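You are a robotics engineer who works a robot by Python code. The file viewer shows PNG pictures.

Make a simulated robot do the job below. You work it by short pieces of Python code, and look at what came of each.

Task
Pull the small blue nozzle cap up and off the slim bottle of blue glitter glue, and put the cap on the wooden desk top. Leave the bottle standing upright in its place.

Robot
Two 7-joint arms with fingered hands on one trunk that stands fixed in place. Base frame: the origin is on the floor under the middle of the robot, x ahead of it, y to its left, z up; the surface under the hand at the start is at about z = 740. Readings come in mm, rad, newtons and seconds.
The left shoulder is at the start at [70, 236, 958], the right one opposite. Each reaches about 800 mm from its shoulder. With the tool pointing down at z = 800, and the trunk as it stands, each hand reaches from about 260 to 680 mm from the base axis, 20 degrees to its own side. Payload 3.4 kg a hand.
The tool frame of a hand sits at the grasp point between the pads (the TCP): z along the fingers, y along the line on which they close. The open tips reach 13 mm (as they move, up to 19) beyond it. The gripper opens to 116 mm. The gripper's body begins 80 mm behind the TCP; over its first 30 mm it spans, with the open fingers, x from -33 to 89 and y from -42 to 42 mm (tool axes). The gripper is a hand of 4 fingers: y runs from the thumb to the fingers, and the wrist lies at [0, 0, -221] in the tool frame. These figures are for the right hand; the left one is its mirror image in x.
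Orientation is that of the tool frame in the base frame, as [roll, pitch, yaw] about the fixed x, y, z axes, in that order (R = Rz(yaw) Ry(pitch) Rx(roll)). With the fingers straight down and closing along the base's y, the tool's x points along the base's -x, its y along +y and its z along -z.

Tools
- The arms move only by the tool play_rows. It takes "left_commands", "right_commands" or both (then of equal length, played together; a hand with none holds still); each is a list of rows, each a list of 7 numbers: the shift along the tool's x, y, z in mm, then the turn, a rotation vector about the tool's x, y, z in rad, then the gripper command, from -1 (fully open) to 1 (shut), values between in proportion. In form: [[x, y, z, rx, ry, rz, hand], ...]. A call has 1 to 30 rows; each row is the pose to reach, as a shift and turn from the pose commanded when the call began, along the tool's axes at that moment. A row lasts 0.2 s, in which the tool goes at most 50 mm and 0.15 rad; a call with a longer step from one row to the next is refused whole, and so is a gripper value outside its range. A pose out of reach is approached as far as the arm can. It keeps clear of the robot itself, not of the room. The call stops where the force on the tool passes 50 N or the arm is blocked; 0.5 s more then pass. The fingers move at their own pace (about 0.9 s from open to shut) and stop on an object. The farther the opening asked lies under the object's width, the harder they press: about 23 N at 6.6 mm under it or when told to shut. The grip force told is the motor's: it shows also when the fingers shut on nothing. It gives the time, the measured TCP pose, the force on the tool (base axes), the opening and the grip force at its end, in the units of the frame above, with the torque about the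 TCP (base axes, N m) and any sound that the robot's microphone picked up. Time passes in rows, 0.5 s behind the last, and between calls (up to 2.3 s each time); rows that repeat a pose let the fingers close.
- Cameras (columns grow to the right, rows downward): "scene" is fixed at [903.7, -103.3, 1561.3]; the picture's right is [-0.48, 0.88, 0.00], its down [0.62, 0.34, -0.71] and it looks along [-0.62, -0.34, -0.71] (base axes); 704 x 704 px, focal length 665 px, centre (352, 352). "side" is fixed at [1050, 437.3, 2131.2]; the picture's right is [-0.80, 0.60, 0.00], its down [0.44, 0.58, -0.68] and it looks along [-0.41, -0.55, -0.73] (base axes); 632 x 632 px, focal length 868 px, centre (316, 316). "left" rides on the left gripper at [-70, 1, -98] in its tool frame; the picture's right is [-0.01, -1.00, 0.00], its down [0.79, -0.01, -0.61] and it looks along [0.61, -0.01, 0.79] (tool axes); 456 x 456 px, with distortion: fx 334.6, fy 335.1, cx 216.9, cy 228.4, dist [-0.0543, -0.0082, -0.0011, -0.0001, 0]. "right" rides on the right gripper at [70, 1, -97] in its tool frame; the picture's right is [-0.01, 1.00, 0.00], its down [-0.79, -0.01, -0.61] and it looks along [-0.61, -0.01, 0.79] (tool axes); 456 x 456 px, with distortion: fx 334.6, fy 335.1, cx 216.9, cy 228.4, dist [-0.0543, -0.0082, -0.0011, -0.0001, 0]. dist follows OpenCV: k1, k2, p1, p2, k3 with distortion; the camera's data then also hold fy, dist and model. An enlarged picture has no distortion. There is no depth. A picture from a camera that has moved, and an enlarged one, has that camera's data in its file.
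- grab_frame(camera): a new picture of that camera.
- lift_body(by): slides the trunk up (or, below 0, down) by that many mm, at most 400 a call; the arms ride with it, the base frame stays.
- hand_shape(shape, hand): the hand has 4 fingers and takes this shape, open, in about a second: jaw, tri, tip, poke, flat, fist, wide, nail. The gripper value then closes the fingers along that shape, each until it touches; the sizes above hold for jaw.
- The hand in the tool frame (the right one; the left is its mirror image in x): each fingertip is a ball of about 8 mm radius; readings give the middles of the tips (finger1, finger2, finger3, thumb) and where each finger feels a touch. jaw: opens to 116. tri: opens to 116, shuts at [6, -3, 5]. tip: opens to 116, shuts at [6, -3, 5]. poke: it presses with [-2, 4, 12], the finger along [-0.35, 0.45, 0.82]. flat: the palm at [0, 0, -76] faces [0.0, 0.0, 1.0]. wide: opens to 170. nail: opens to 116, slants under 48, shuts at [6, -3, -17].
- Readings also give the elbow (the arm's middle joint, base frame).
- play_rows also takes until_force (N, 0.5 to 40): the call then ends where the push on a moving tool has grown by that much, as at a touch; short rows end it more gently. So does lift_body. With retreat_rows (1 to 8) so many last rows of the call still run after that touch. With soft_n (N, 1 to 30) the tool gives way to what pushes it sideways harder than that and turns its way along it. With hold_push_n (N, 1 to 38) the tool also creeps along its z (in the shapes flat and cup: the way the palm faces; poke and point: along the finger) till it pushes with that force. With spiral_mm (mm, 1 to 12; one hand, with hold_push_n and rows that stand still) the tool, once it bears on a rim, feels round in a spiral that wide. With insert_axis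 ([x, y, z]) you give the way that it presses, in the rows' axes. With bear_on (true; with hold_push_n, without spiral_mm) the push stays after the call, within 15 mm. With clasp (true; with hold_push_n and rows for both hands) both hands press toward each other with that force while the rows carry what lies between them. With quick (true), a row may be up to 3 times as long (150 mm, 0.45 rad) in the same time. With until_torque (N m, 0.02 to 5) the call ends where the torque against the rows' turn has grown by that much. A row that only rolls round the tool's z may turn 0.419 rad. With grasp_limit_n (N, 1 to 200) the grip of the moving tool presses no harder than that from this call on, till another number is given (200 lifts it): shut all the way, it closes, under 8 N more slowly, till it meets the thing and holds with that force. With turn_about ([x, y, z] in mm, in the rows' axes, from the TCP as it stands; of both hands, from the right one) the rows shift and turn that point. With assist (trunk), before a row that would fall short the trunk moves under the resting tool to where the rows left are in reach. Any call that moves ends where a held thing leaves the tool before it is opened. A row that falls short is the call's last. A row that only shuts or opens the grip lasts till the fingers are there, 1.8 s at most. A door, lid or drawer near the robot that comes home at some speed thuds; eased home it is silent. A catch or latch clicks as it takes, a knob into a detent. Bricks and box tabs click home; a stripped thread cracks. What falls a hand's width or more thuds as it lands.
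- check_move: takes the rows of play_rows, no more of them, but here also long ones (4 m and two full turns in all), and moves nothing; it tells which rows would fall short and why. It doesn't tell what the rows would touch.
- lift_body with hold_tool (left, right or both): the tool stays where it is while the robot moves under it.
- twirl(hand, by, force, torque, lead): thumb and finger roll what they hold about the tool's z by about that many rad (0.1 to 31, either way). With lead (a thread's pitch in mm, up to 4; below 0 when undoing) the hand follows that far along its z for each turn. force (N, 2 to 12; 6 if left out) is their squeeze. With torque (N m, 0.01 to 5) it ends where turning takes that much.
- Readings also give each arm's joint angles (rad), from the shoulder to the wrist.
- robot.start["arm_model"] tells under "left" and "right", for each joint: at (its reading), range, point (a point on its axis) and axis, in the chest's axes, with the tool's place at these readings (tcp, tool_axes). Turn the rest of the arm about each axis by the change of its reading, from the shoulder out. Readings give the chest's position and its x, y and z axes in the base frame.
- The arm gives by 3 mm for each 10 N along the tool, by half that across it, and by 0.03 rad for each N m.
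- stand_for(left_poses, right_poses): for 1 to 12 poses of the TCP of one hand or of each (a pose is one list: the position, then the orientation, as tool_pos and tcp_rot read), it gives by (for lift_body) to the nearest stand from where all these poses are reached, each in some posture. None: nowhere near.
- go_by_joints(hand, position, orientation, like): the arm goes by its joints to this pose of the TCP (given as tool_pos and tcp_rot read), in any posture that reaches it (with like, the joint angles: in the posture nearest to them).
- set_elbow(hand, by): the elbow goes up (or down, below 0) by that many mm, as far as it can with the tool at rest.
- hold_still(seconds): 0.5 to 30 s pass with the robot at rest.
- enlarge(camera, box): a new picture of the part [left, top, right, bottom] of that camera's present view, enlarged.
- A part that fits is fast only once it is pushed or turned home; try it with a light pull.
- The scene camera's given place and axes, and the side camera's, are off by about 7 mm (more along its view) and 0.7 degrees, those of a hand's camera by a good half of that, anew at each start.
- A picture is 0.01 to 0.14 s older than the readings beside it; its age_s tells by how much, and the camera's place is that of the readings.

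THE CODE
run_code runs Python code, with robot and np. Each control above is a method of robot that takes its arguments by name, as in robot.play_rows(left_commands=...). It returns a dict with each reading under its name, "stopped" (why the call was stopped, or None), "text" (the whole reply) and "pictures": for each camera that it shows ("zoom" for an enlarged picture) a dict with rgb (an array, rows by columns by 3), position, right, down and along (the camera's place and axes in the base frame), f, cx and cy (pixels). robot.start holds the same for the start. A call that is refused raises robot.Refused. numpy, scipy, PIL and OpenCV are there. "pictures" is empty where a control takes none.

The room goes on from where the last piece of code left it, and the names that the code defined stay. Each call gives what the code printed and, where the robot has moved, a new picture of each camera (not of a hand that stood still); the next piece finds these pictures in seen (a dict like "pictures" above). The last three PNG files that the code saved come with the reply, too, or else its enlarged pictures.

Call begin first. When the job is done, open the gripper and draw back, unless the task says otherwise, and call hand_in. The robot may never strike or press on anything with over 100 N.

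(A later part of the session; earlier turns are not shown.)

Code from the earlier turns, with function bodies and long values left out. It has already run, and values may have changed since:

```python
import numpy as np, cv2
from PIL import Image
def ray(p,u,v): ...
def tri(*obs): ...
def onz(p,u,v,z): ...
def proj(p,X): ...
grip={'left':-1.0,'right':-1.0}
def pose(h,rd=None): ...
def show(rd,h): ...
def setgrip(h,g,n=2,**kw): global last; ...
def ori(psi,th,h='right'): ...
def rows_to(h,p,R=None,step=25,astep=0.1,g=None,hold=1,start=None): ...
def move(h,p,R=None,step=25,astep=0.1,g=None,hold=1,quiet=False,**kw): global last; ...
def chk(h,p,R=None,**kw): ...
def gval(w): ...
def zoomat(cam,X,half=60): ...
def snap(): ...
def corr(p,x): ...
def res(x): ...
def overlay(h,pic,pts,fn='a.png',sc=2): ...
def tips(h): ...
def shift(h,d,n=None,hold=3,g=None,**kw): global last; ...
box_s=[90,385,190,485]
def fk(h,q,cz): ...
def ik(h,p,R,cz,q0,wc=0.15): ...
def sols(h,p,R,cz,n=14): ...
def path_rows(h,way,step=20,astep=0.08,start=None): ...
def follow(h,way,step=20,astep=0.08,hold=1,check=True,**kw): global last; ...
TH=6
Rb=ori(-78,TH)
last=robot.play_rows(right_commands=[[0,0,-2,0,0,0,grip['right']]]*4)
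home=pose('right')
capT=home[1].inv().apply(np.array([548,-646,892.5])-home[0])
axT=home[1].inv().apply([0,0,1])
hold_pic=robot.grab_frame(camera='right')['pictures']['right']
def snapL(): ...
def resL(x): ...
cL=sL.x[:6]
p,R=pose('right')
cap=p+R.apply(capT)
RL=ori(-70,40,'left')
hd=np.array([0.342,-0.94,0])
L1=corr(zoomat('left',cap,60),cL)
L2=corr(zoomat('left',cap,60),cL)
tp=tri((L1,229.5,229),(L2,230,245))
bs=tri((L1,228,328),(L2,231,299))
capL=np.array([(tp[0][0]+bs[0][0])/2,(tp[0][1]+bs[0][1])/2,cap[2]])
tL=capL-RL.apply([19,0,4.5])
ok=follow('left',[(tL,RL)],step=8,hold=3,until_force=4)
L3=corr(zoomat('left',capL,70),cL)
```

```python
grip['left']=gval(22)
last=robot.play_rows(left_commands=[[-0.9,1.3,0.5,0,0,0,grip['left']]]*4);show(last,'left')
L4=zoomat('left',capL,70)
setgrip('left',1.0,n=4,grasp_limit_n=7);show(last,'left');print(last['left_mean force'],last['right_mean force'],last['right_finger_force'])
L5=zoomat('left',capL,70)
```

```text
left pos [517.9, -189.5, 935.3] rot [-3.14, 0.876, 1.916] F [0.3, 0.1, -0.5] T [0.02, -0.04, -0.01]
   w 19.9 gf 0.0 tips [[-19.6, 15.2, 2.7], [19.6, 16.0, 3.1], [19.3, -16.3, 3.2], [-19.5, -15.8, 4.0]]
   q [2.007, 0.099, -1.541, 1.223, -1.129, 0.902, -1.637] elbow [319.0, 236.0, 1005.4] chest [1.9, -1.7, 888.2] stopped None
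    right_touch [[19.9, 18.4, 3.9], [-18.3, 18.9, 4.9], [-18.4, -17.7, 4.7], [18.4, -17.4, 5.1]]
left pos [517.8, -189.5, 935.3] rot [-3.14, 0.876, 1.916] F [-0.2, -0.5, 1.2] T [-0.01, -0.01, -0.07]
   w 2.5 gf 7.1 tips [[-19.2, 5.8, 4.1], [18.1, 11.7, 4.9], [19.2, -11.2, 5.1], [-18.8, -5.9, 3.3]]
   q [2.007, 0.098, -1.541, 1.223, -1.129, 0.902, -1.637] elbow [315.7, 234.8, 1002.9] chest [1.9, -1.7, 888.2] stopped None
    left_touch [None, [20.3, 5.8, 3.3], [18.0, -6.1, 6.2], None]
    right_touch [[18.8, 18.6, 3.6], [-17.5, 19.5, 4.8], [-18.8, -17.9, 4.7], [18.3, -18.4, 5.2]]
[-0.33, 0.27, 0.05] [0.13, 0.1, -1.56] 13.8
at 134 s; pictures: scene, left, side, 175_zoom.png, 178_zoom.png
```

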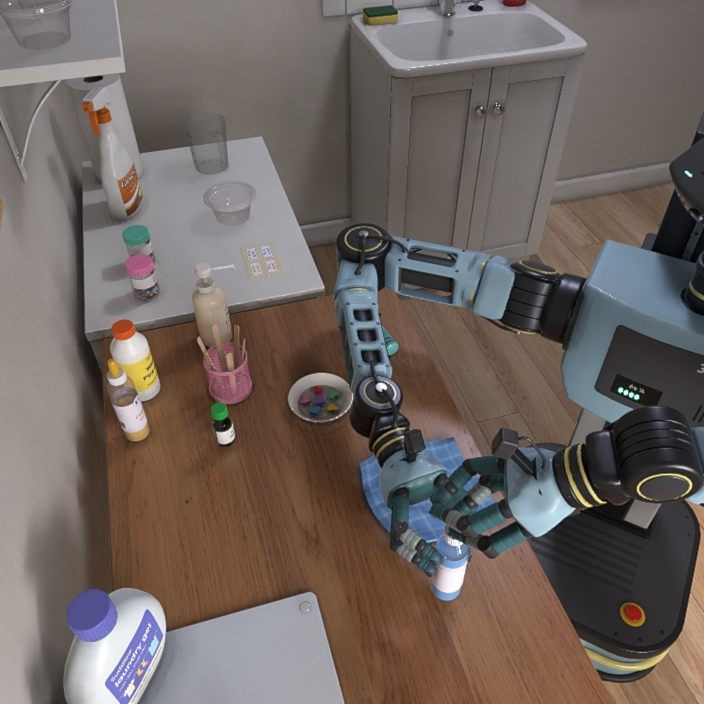

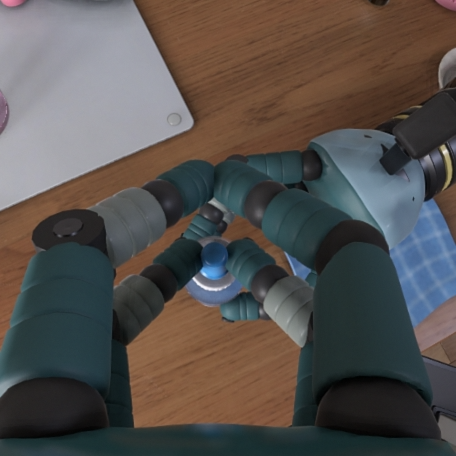

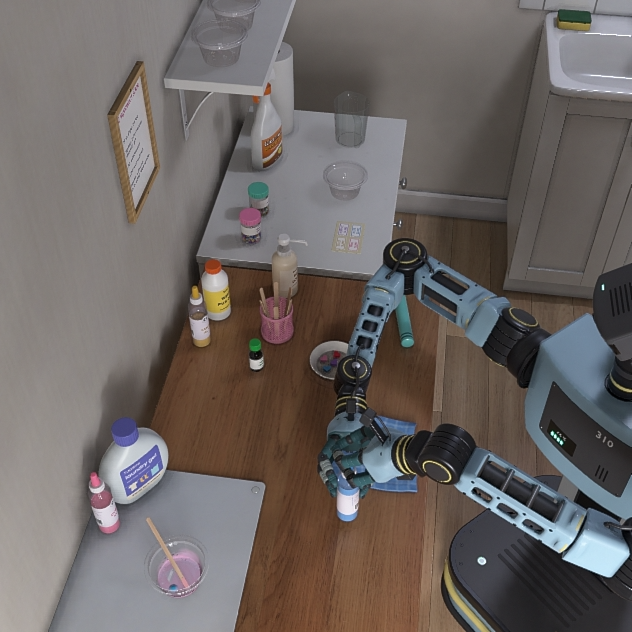

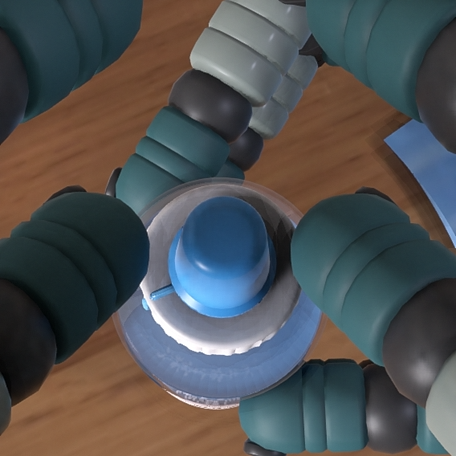

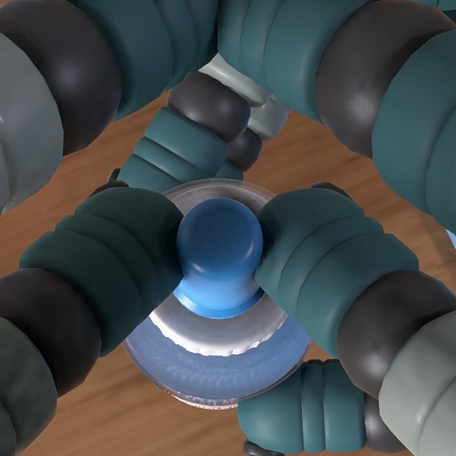

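```python
setgrip('left',1.0,n=4,grasp_limit_n=18);show(last,'left');print(last['left_mean force'],last['right_mean force'],last['right_finger_force'])
for i in range(3):
    shift('left',[0,0,2],n=3,hold=3);print('   R',last['right_tool_pos'],last.get('right_mean force'),last['right_finger_force'])
    if last['left_touch'][1] is None: break
L6=zoomat('left',capL,70)
zr=robot.grab_frame(camera='right')
zb=robot.enlarge(camera='scene',box=[410,500,500,610])
```

```text
left pos [517.8, -189.5, 935.3] rot [-3.14, 0.876, 1.916] F [-0.5, 0.4, 0.4] T [0.02, 0.02, -0.03]
   w 2.5 gf 18.8 tips [[-19.6, 5.2, 3.3], [19.4, 11.2, 4.8], [19.2, -10.1, 4.6], [-19.9, -5.7, 3.1]]
   q [2.007, 0.098, -1.541, 1.223, -1.129, 0.902, -1.637] elbow [315.7, 234.8, 1002.9] chest [1.9, -1.7, 888.2] stopped None
    left_touch [None, [19.1, 6.5, 4.9], [19.5, -6.3, 4.6], None]
    right_touch [[19.2, 18.7, 3.4], [-18.2, 19.5, 4.7], [-18.9, -18.2, 5.4], [19.2, -18.3, 4.6]]
[-0.36, -0.16, -0.05] [0.16, 0.67, -1.72] 13.8
left [518.0, -188.0, 937.3] Fm [-0.77, -0.08, -3.86] F [-0.6, -0.4, -5.0] w 2.5 18.1 touch [None, [19.1, 5.3, 4.1], [17.9, -6.5, 4.8], None] None []
   R [509.8, -184.4, 842.9] [0.68, 0.31, 3.06] 14.3
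left [517.4, -188.2, 939.5] Fm [-0.18, -0.06, -1.21] F [-0.7, -0.3, -0.3] w 2.5 17.7 touch [None, [18.4, 6.0, 4.9], [19.3, -6.0, 4.7], None] None ['heard: pop']
   R [509.6, -185.3, 841.7] [0.12, 0.23, 0.59] 14.3
left [518.5, -188.7, 940.7] Fm [0.12, -0.06, 0.08] F [0.8, -0.3, 0.0] w 2.5 17.5 touch [None, [19.1, 5.9, 4.8], [19.0, -5.7, 4.8], None] None []
   R [509.6, -185.4, 841.8] [-0.04, -0.44, -1.33] 14.2
at 138 s; pictures: scene, left, side, 185_zoom.png, 187_zoom.png
```

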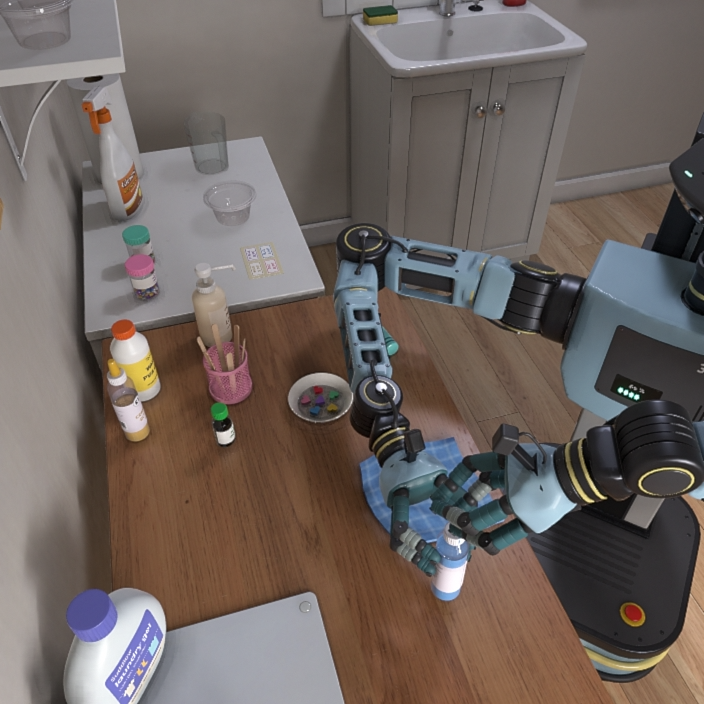

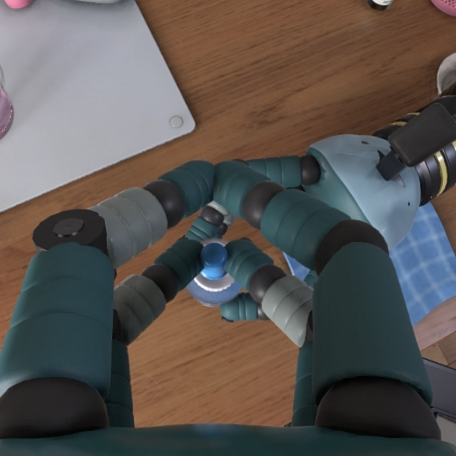

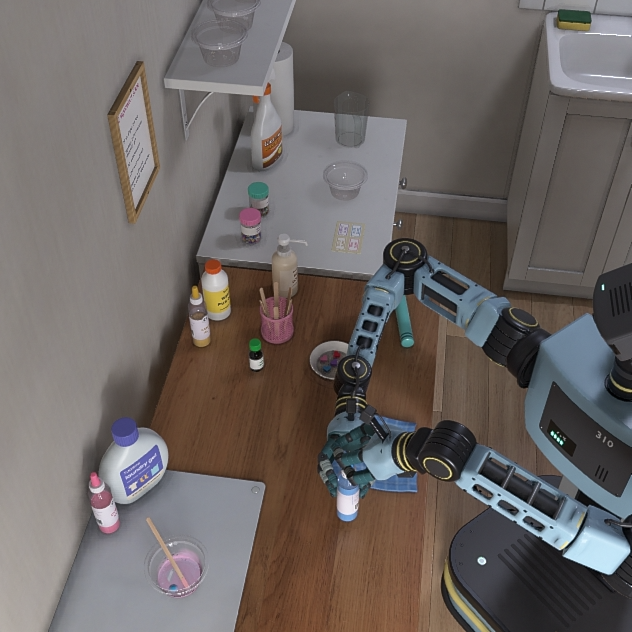

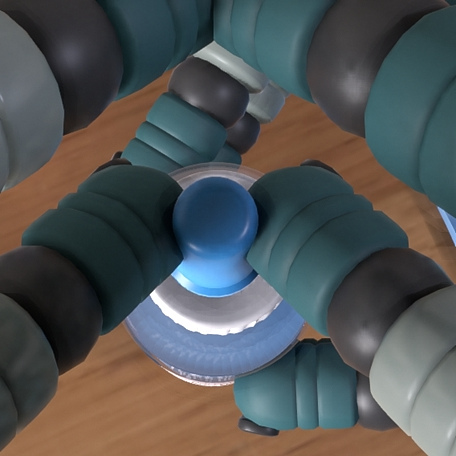

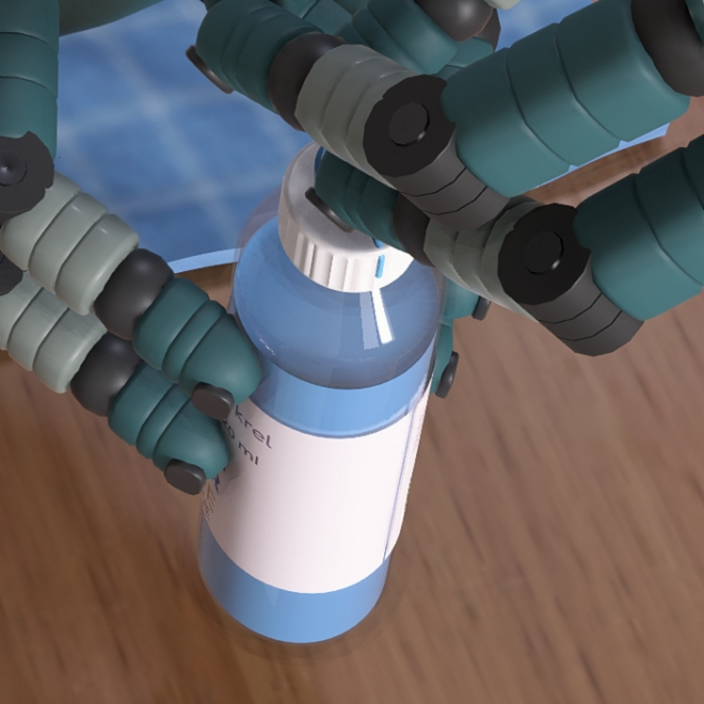

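```python
shift('left',[0,0,14],n=6,hold=2,until_force=5)
shift('left',[0,0,26],n=6,hold=2,until_force=5)
p,R=pose('left')
ok=follow('left',[(p-hd*70+[0,0,5],RL)],step=12,hold=2)
zb=robot.enlarge(camera='scene',box=[410,470,560,620])
zc=robot.enlarge(camera='side',box=[300,420,420,540])
L7=robot.enlarge(camera='left',box=[140,120,300,300])
```

```text
left [518.6, -189.4, 954.9] Fm [-0.05, -0.42, 0.03] F [0.3, 0.4, 0.6] w 2.5 17.6 touch [None, [18.8, 6.0, 5.8], [18.5, -6.4, 4.1], None] None []
left [517.4, -187.9, 982.1] Fm [0.14, 0.18, 0.35] F [-0.3, -0.1, 0.1] w 2.5 18.2 touch [None, [18.8, 5.6, 5.3], [18.8, -6.0, 5.5], None] None []
left pos [494.4, -123.7, 986.7] rot [3.141, 0.88, 1.917] F [0.8, 0.2, -0.1] T [0.0, 0.0, -0.02]
   w 2.5 gf 18.1 tips [[-19.6, 5.2, 3.3], [19.4, 11.2, 4.8], [19.4, -9.9, 5.5], [-19.9, -5.7, 3.1]]
   q [2.089, 0.312, -1.48, 1.4, -1.073, 1.004, -1.616] elbow [300.9, 292.8, 1021.3] chest [1.8, -1.3, 888.4] stopped None
    left_touch [None, [19.1, 6.3, 4.4], [18.4, -5.4, 4.5], None]
    right_touch [[19.6, 18.9, 4.2], [-18.2, 18.7, 4.8], [-19.1, -17.2, 5.0], [19.5, -17.9, 5.0]]
at 144 s; pictures: scene, left, side, 193_zoom.png, 194_zoom.png, 195_zoom.png
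```

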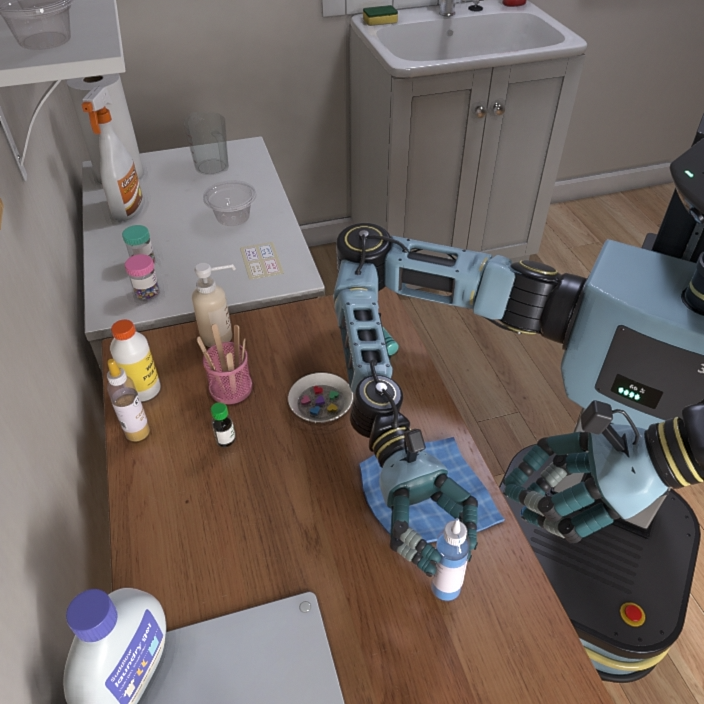

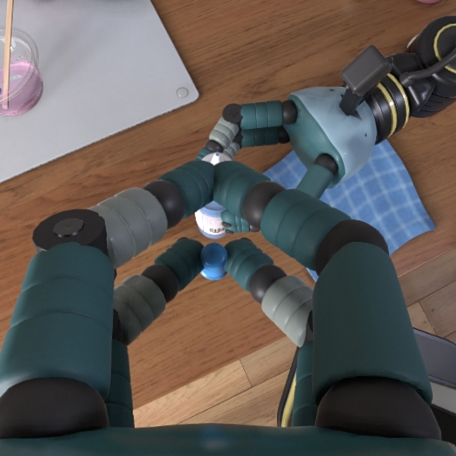

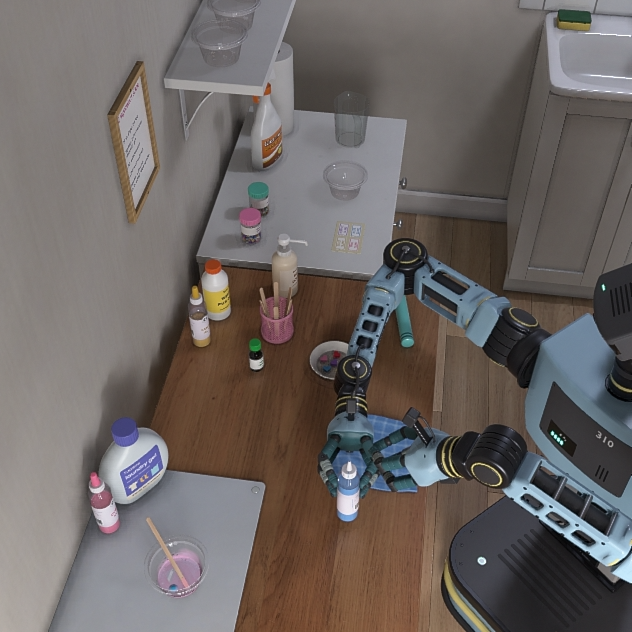

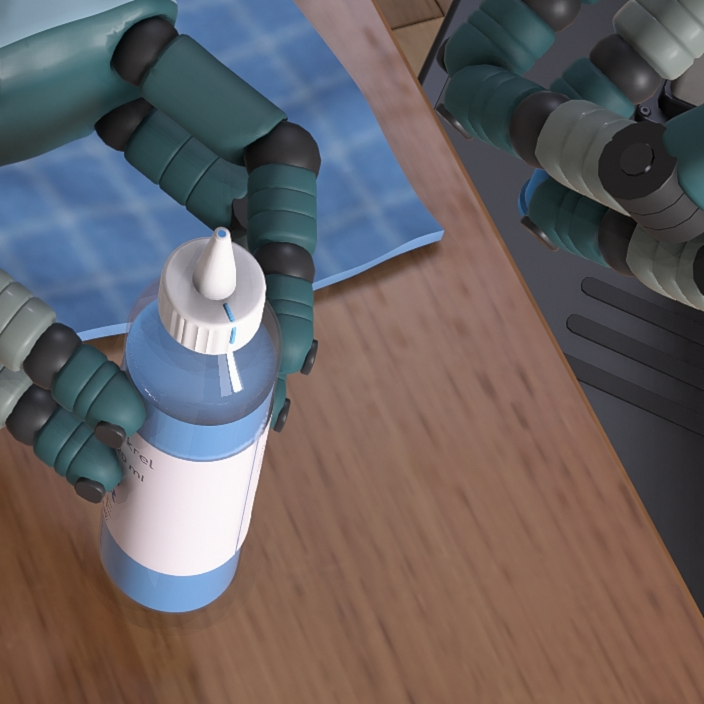

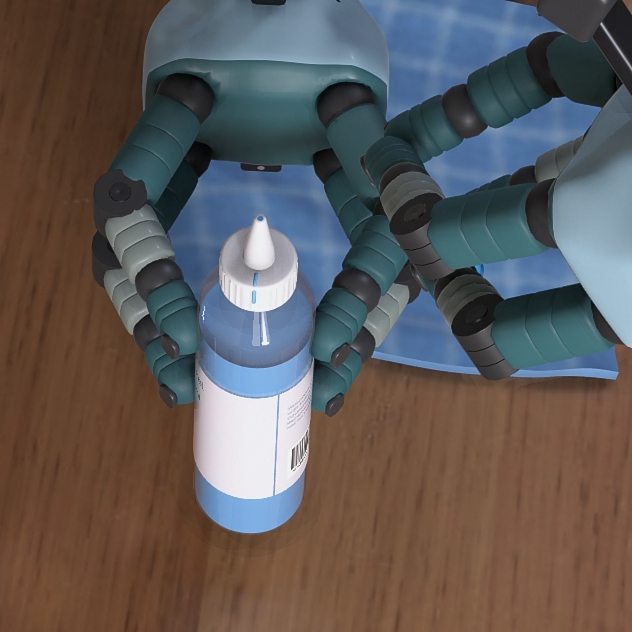

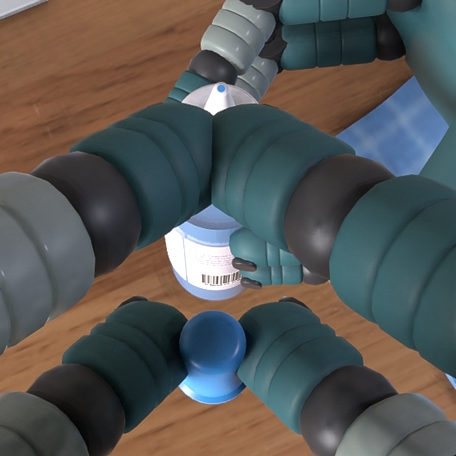

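```python
ok=follow('right',[([545,-225,850],ori(38,TH)),([585,-300,860],ori(15,TH)),([600,-390,860],ori(-10,TH))],step=15,astep=0.06)
ok=ok and follow('right',[([590,-470,870],ori(-35,TH))],step=15,astep=0.06)
spot=np.array([555,-180,752.5])
RP=ori(-60,40,'left');tP=spot-RP.apply([19,0,4.5]);print(tP)
ok=ok and follow('left',[(tP+[0,0,120],RP),(tP+[0,0,20],RP)],step=15,hold=3)
zb=zoomat('scene',spot+[0,0,15],45)
zc=zoomat('side',spot+[0,0,15],40)
```

```text
right pos [602.4, -389.4, 858.0] rot [3.141, -1.471, -0.171] F [-0.1, 0.8, -1.9] T [-0.02, 0.02, 0.01]
   w 30.6 gf 14.1 tips [[19.4, 22.9, 5.0], [-18.9, 23.4, 4.8], [-18.9, -23.4, 4.4], [18.7, -22.9, 5.2]]
   q [-0.279, 2.251, -0.03, 2.119, -0.082, -0.796, -2.361] elbow [146.2, -449.7, 1043.1] chest [2.0, -1.4, 888.5] stopped None
    left_touch [None, [20.2, 6.0, 3.9], [19.3, -4.6, 4.5], None]
    right_touch [[19.4, 18.1, 4.3], [-17.7, 18.7, 5.4], [-19.2, -17.5, 4.9], [18.8, -18.7, 4.7]]
right pos [589.2, -468.1, 871.5] rot [-3.136, -1.463, -0.619] F [-0.5, -0.2, -2.0] T [-0.02, 0.0, 0.01]
   w 30.6 gf 13.8 tips [[19.4, 22.9, 5.0], [-18.9, 23.4, 4.8], [-18.9, -23.4, 4.4], [18.7, -22.9, 5.2]]
   q [-0.354, 2.351, 0.051, 2.035, 0.358, -1.093, -2.499] elbow [161.4, -426.7, 1058.8] chest [2.1, -1.4, 888.7] stopped None
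    left_touch [None, [19.8, 6.2, 4.9], [19.2, -5.3, 4.7], None]
    right_touch [[18.7, 17.3, 4.3], [-17.9, 19.0, 6.0], [-19.6, -18.1, 4.6], [18.9, -18.1, 4.9]]
[ 559.38 -187.59  769.95]
left pos [558.2, -188.1, 790.7] rot [3.133, 0.872, 2.09] F [0.1, -0.6, -0.1] T [-0.03, 0.01, -0.04]
   w 2.5 gf 18.3 tips [[-19.6, 5.2, 3.3], [19.4, 11.2, 4.8], [19.4, -9.9, 5.5], [-19.9, -5.7, 3.1]]
   q [1.906, 0.075, -1.847, 1.337, -1.393, 0.56, -1.309] elbow [331.8, 227.7, 967.3] chest [1.8, -0.6, 886.3] stopped None
    left_touch [None, [19.3, 6.4, 4.6], [18.8, -5.3, 4.2], None]
    right_touch [[18.0, 18.0, 3.3], [-17.7, 18.9, 5.7], [-19.6, -18.1, 5.1], [18.8, -18.2, 5.3]]
at 156 s; pictures: scene, right, left, side, 204_zoom.png, 206_zoom.png
```

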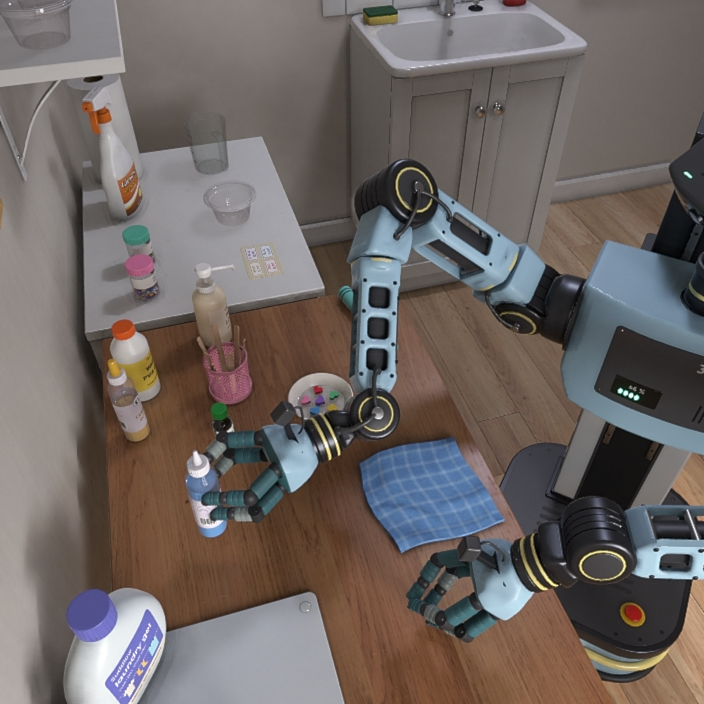

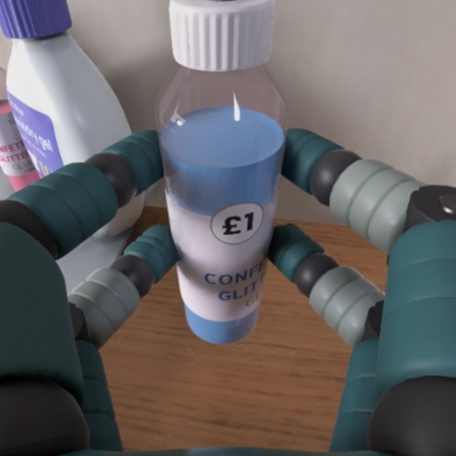

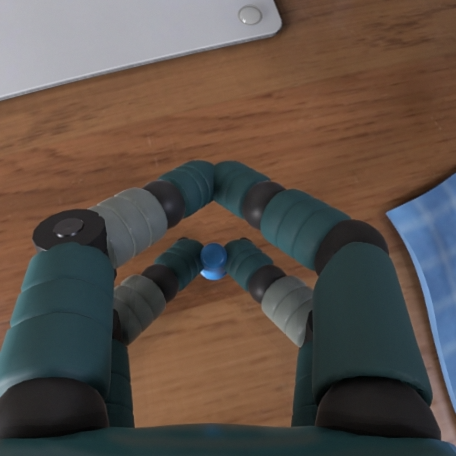

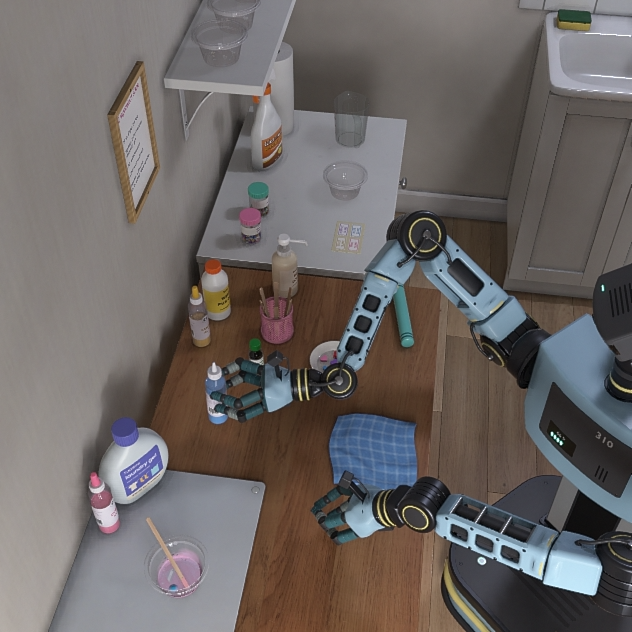

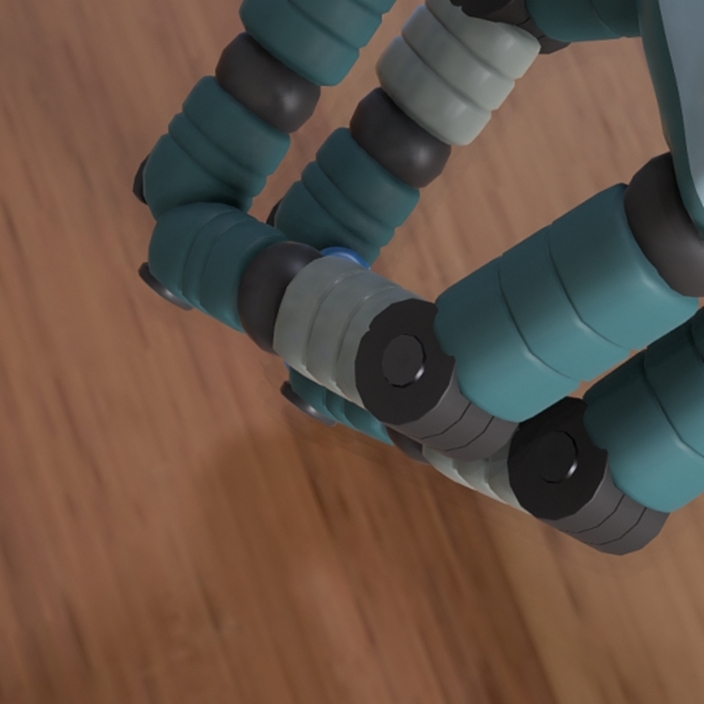

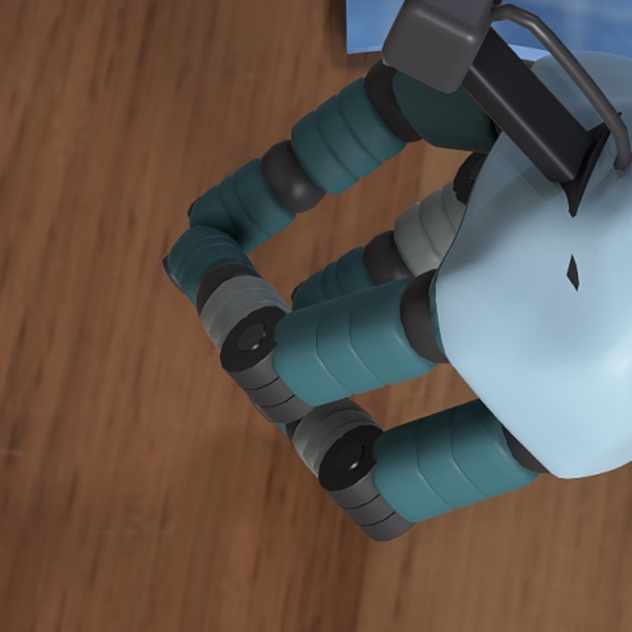

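```python
shift('left',[0,0,-15],n=6,hold=3,until_force=3)
for i in range(10):
    shift('left',[0,0,-1],n=1,hold=4,grasp_limit_n=8)
    if last['left_mean force'][2]>0.8: break
L8=robot.enlarge(camera='left',box=[160,205,270,315])
```

```text
left [559.1, -187.7, 776.3] Fm [0.2, 0.2, -0.02] F [-0.1, -0.3, 0.3] w 2.5 18.3 touch [None, [19.7, 6.0, 4.3], [19.5, -5.0, 5.0], None] None []
left [559.1, -187.1, 775.1] Fm [-0.06, 0.02, 0.0] F [-0.2, -0.6, 0.3] w 2.4 8.4 touch [None, [18.9, 5.8, 4.9], [18.9, -5.1, 4.9], None] None []
left [557.7, -186.6, 773.4] Fm [-0.21, -0.05, 0.78] F [-0.4, 0.0, 0.9] w 1.7 8.1 touch [None, [18.8, 6.2, 5.2], [19.3, -5.0, 5.7], None] None []
left [557.4, -186.8, 773.2] Fm [0.38, -0.03, 2.7] F [0.7, 0.4, 2.8] w 1.7 7.8 touch [None, [18.8, 5.7, 4.7], [19.6, -5.9, 6.4], None] None []
at 161 s; pictures: scene, left, side, 212_zoom.png
```

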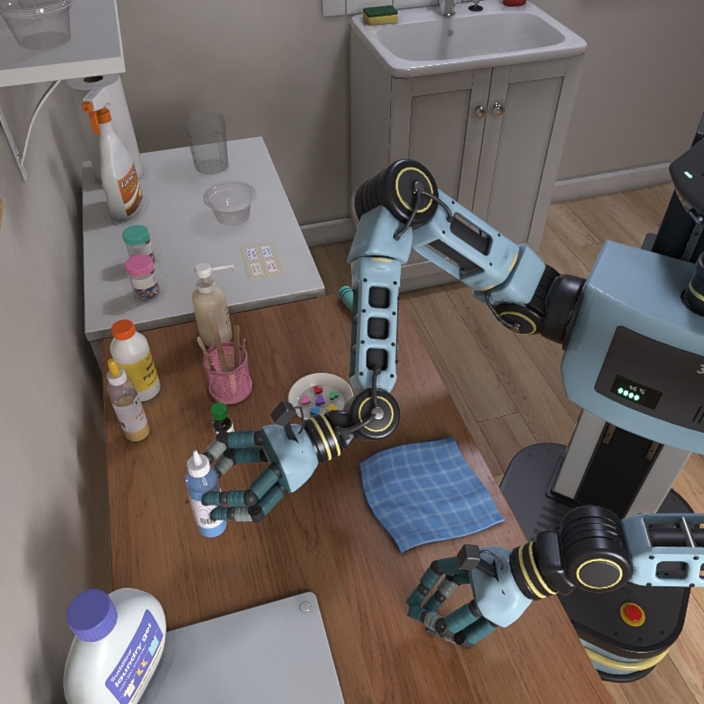

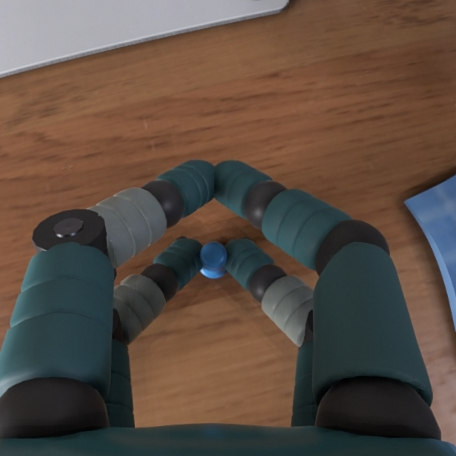

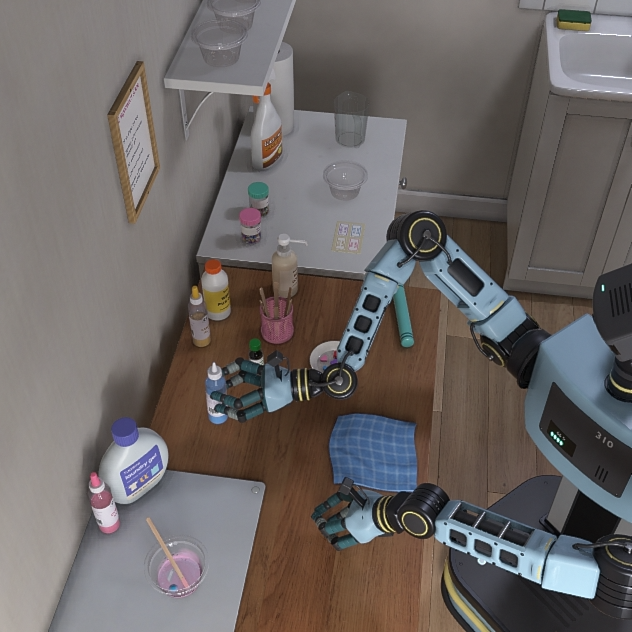

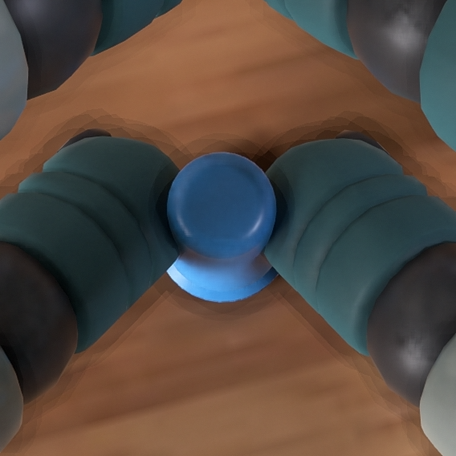

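```python
shift('left',[0,0,0.7],n=1,hold=4)
p,R=pose('left')
last=robot.play_rows(left_commands=[[0,0,0,0,0,0,gval(w)] for w in (5,9,13,17,22,28,34,34)]);grip['left']=gval(34);show(last,'left')
L9=robot.enlarge(camera='left',box=[160,205,270,315])
shift('left',[0,0,35],n=6,hold=1)
p,R=pose('left')
ok=follow('left',[(p+[-35,60,35],ori(-60,25,'left'))],step=15,hold=2)
L10=zoomat('left',spot,45)
zb=zoomat('scene',spot,40)
```

```text
left [557.4, -186.8, 773.2] Fm [0.61, 0.29, 2.37] F [0.6, 0.6, 2.5] w 1.7 8.4 touch [None, [19.1, 5.5, 6.0], [18.7, -5.3, 6.1], None] None []
left pos [557.4, -187.0, 773.1] rot [3.132, 0.872, 2.087] F [-0.2, -0.2, 0.0] T [-0.01, 0.0, -0.02]
   w 34.5 gf 0.0 tips [[-18.7, 25.0, 5.0], [19.2, 25.3, 3.9], [18.9, -25.1, 4.2], [-18.5, -25.0, 4.6]]
   q [1.887, 0.075, -1.873, 1.349, -1.426, 0.529, -1.285] elbow [331.2, 231.3, 962.2] chest [1.8, -0.6, 886.3] stopped None
    right_touch [[18.6, 17.3, 4.2], [-17.9, 18.9, 6.6], [-18.7, -18.3, 5.2], [19.1, -18.4, 4.6]]
left [557.9, -185.6, 808.4] Fm None F [-0.5, -0.6, -0.5] w 34.7 0.0 touch None None []
left pos [522.8, -125.5, 843.8] rot [-3.134, 1.135, 2.105] F [0.1, 0.5, 0.6] T [0.03, -0.03, -0.02]
   w 34.7 gf 0.0 tips [[-18.7, 25.0, 5.0], [19.2, 25.3, 3.9], [18.9, -25.1, 4.2], [-18.5, -25.0, 4.6]]
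   q [2.028, 0.435, -1.906, 1.819, -1.948, 0.305, -0.742] elbow [307.6, 327.6, 990.7] chest [2.5, -0.2, 886.2] stopped None
    right_touch [[18.4, 19.3, 3.4], [-17.7, 19.5, 6.0], [-19.2, -17.3, 4.8], [18.7, -17.1, 5.0]]
at 169 s; pictures: scene, left, side, 216_zoom.png, 221_zoom.png, 223_zoom.png
```

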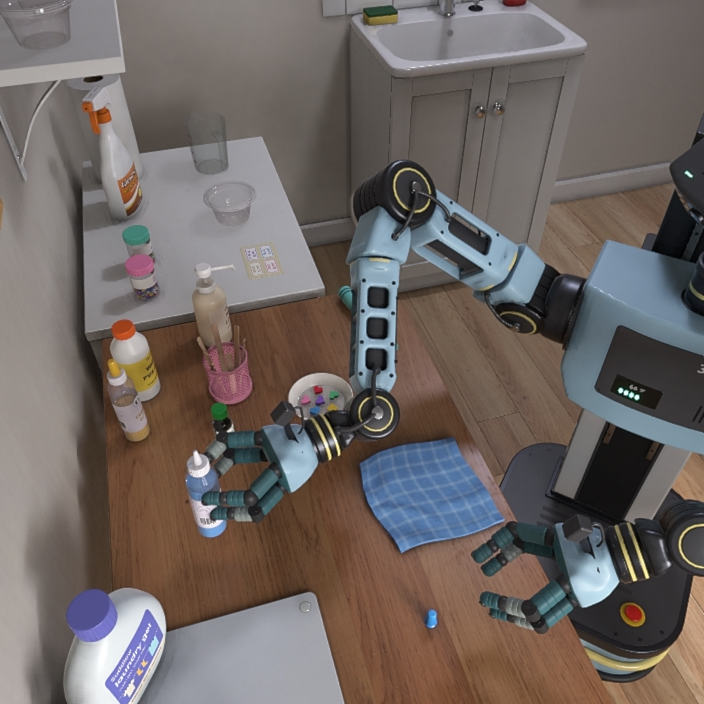

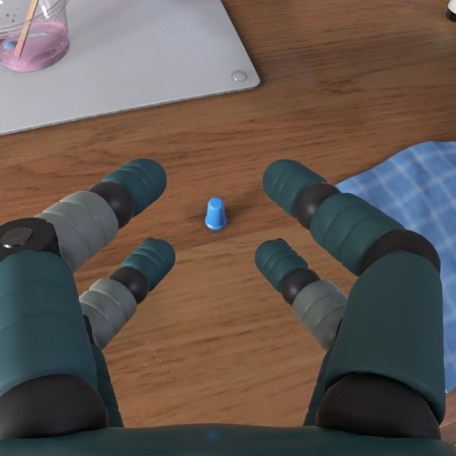

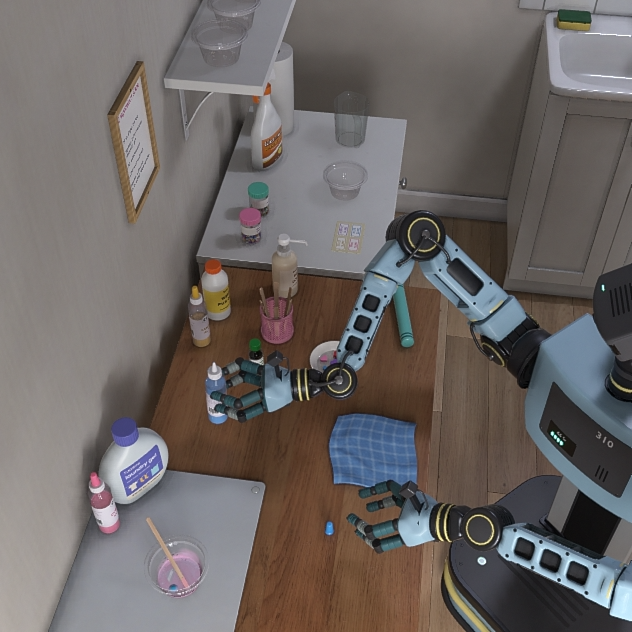

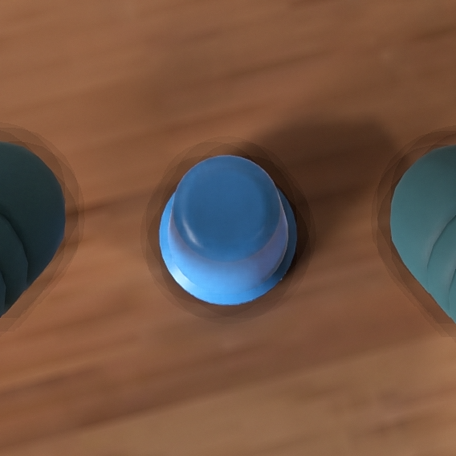

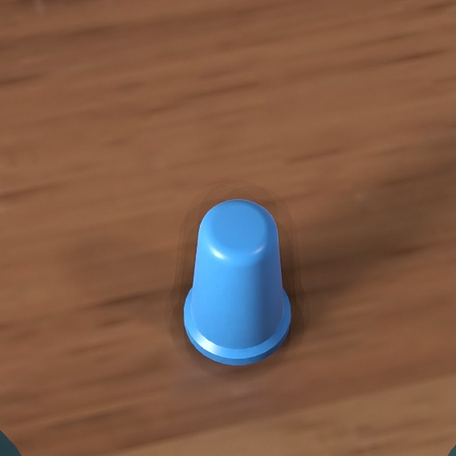

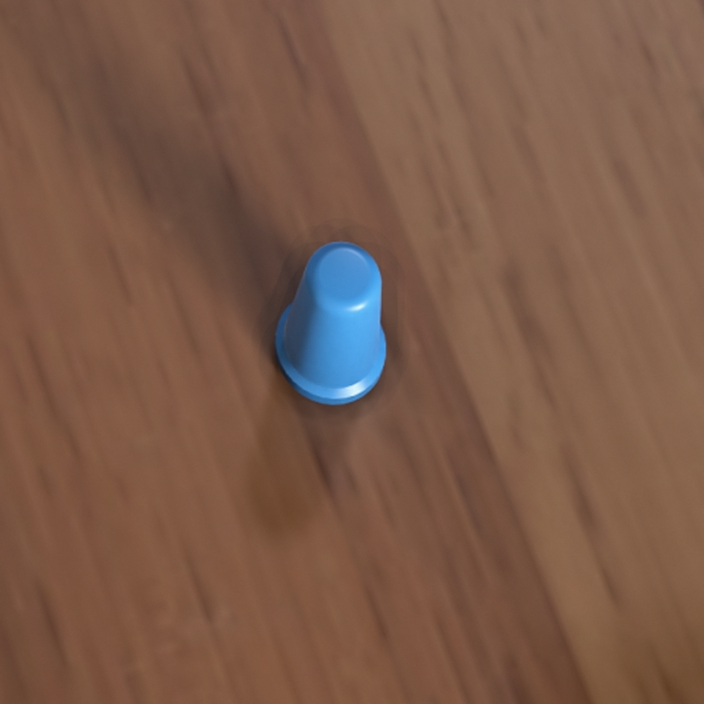

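```python
ok=follow('left',[([470,-20,940],ori(-55,40,'left')),([430,80,1000],ori(-55,45,'left'))],step=20)
ok=follow('right',[([555,-530,880],ori(-60,TH)),([538,-575,880],ori(-76,TH))],step=15,astep=0.06)
ok=ok and follow('right',[(home[0]+[0,0,62],Rb),(home[0]+[0,0,12],Rb)],step=10,hold=3,until_force=5)
now=robot.grab_frame(camera='right')['pictures']['right']
a=cv2.resize(hold_pic['rgb'][0:380,130:320],None,fx=2.5,fy=2.5,interpolation=cv2.INTER_CUBIC);b=cv2.resize(now['rgb'][0:380,130:320],None,fx=2.5,fy=2.5,interpolation=cv2.INTER_CUBIC)
Image.fromarray(np.hstack([a,b,(a//2+b//2)])).save('a.png')
```

```text
left pos [432.9, 81.5, 1000.2] rot [-3.141, 0.787, 2.177] F [0.0, -0.9, 0.2] T [0.0, 0.0, -0.04]
   w 34.7 gf 0.1 tips [[-18.7, 25.0, 5.0], [19.2, 25.3, 3.9], [18.9, -25.1, 4.2], [-18.5, -25.0, 4.6]]
   q [2.442, 0.944, -1.669, 1.895, -0.944, 1.178, -1.466] elbow [190.9, 440.4, 1025.6] chest [2.1, 0.3, 886.2] stopped None
    right_touch [[17.4, 18.9, 4.2], [-17.7, 18.6, 5.7], [-18.6, -16.4, 5.0], [19.3, -17.8, 5.3]]
right pos [538.3, -577.6, 880.9] rot [-3.118, -1.473, -1.346] F [0.1, -0.3, -1.1] T [0.04, -0.03, -0.01]
   w 30.6 gf 14.3 tips [[18.6, 23.7, 4.3], [-19.0, 23.6, 3.9], [-19.5, -22.2, 3.9], [18.7, -22.9, 5.2]]
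   q [-0.637, 2.368, 0.272, 1.665, 0.757, -1.567, -2.641] elbow [212.5, -424.6, 1031.0] chest [2.2, 0.3, 885.9] stopped None
    right_touch [[17.9, 18.0, 4.4], [-18.2, 18.8, 6.3], [-18.7, -16.2, 4.9], [18.4, -17.7, 4.5]]
right pos [547.2, -639.3, 826.2] rot [3.128, -1.468, -1.348] F [-0.7, -0.5, -1.3] T [0.01, -0.03, -0.02]
   w 30.6 gf 13.7 tips [[18.6, 23.7, 4.3], [-19.0, 23.6, 3.9], [-19.5, -22.2, 3.9], [18.7, -22.9, 5.2]]
   q [-0.824, 2.34, 0.241, 1.456, 0.719, -1.419, -2.581] elbow [231.5, -430.4, 1000.1] chest [2.3, 0.1, 885.9] stopped None
    right_touch [[18.3, 19.7, 3.4], [-18.7, 19.0, 5.7], [-19.2, -16.7, 5.4], [18.8, -17.9, 5.3]]
at 182 s; pictures: scene, right, left, side, a.png
```

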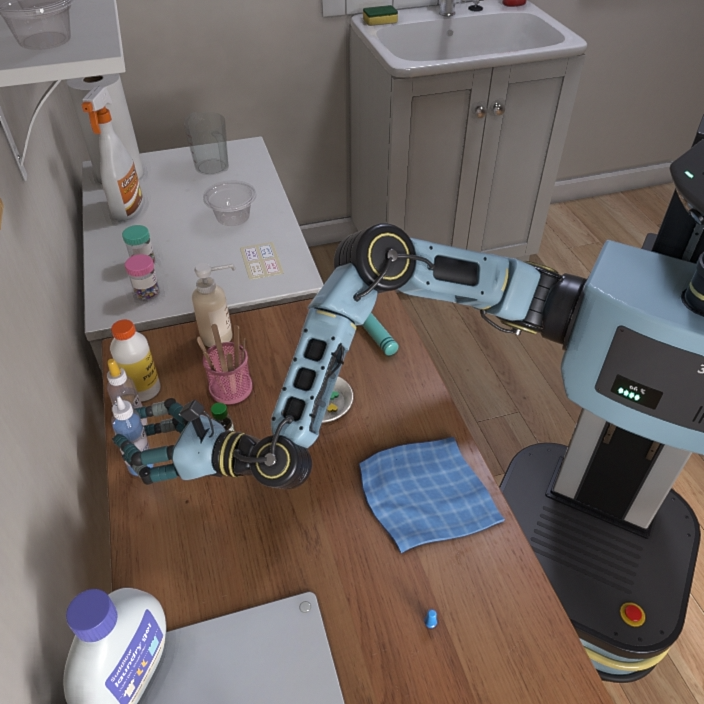

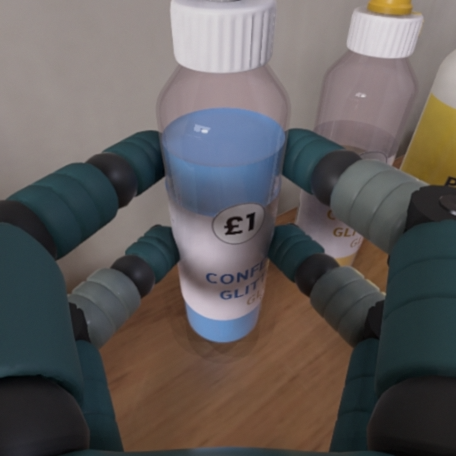

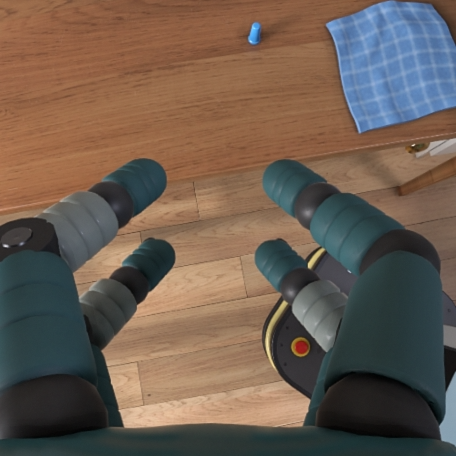

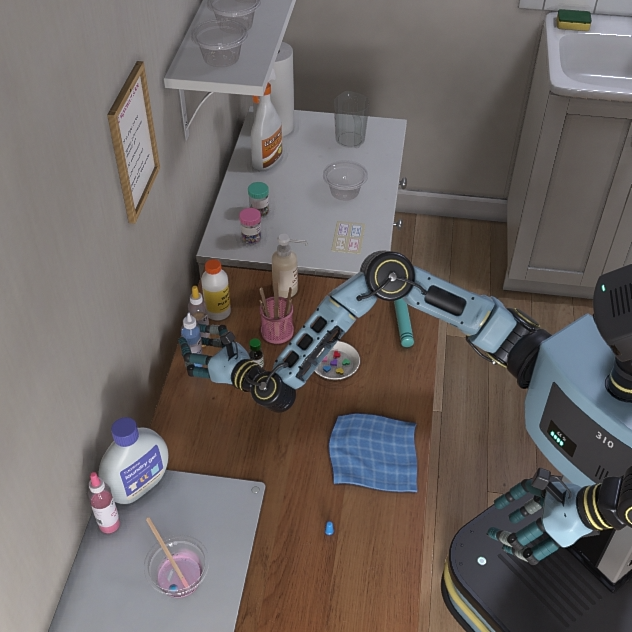

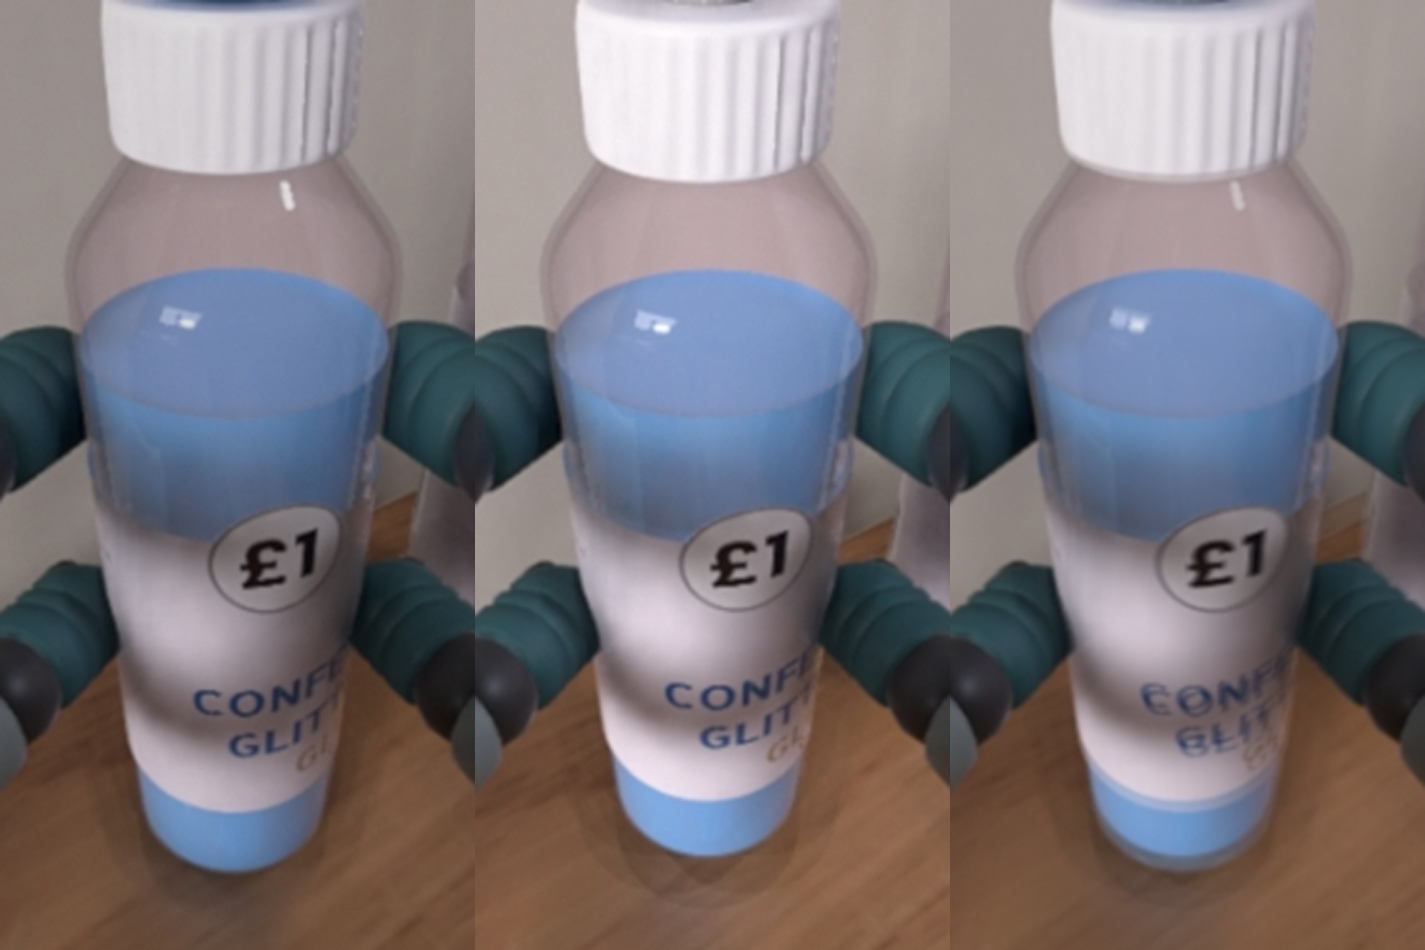

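```python
Rb2=ori(-78,8.7)
ok=follow('right',[(home[0]+[0.3,-0.8,6],Rb2)],step=4,astep=0.02,hold=3,until_force=4)
for i in range(10):
    shift('right',[0,0,-1.2],n=1,hold=4)
    if last['right_mean force'][2]>-0.4: break
b5=robot.enlarge(camera='scene',box=box_s)['pictures']['zoom']
zc=robot.enlarge(camera='side',box=[140,260,270,390])
```

```text
right pos [546.4, -641.1, 822.6] rot [3.135, -1.416, -1.354] F [0.6, -0.2, -1.5] T [0.01, 0.01, -0.01]
   w 30.6 gf 13.9 tips [[18.6, 23.7, 4.3], [-19.0, 23.6, 3.9], [-19.5, -22.2, 3.9], [18.7, -22.9, 5.2]]
   q [-0.81, 2.327, 0.251, 1.452, 0.752, -1.395, -2.613] elbow [227.9, -430.6, 997.7] chest [2.3, 0.1, 885.9] stopped None
    right_touch [[17.9, 19.4, 4.9], [-17.8, 18.7, 6.0], [-19.0, -16.3, 4.7], [19.2, -18.3, 3.8]]
right [546.9, -640.6, 821.2] Fm [-0.12, -0.15, -0.89] F [0.6, 0.1, -1.2] w 30.6 13.6 touch [[18.0, 19.2, 4.8], [-17.5, 19.1, 6.5], [-18.9, -17.2, 4.6], [18.4, -17.8, 5.3]] None []
right [546.6, -640.9, 820.8] Fm [0.04, -0.03, -1.39] F [-0.4, 0.5, -1.7] w 30.5 13.8 touch [[18.1, 19.6, 3.5], [-17.9, 19.3, 5.9], [-19.2, -17.6, 5.1], [19.5, -17.6, 5.2]] None []
right [547.0, -641.0, 818.2] Fm [-0.22, 0.11, -1.22] F [-0.5, -0.9, -1.4] w 30.5 13.9 touch [[18.1, 18.7, 4.4], [-17.6, 18.9, 6.1], [-18.8, -17.6, 4.9], [19.4, -17.9, 4.9]] None []
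right [547.3, -642.2, 817.1] Fm [0.12, 0.1, -1.46] F [0.4, -0.3, -1.3] w 30.5 13.9 touch [[18.2, 19.5, 3.4], [-17.7, 19.7, 6.1], [-19.8, -16.9, 5.0], [18.8, -17.8, 4.5]] None []
right [547.4, -641.8, 816.6] Fm [0.13, -0.25, 0.46] F [0.4, 0.3, 0.4] w 30.7 13.5 touch [[18.0, 18.8, 4.4], [-17.3, 19.5, 6.4], [-17.7, -16.3, 5.2], [18.0, -18.2, 6.1]] None []
at 192 s; pictures: scene, right, side, 240_zoom.png, 241_zoom.png
```

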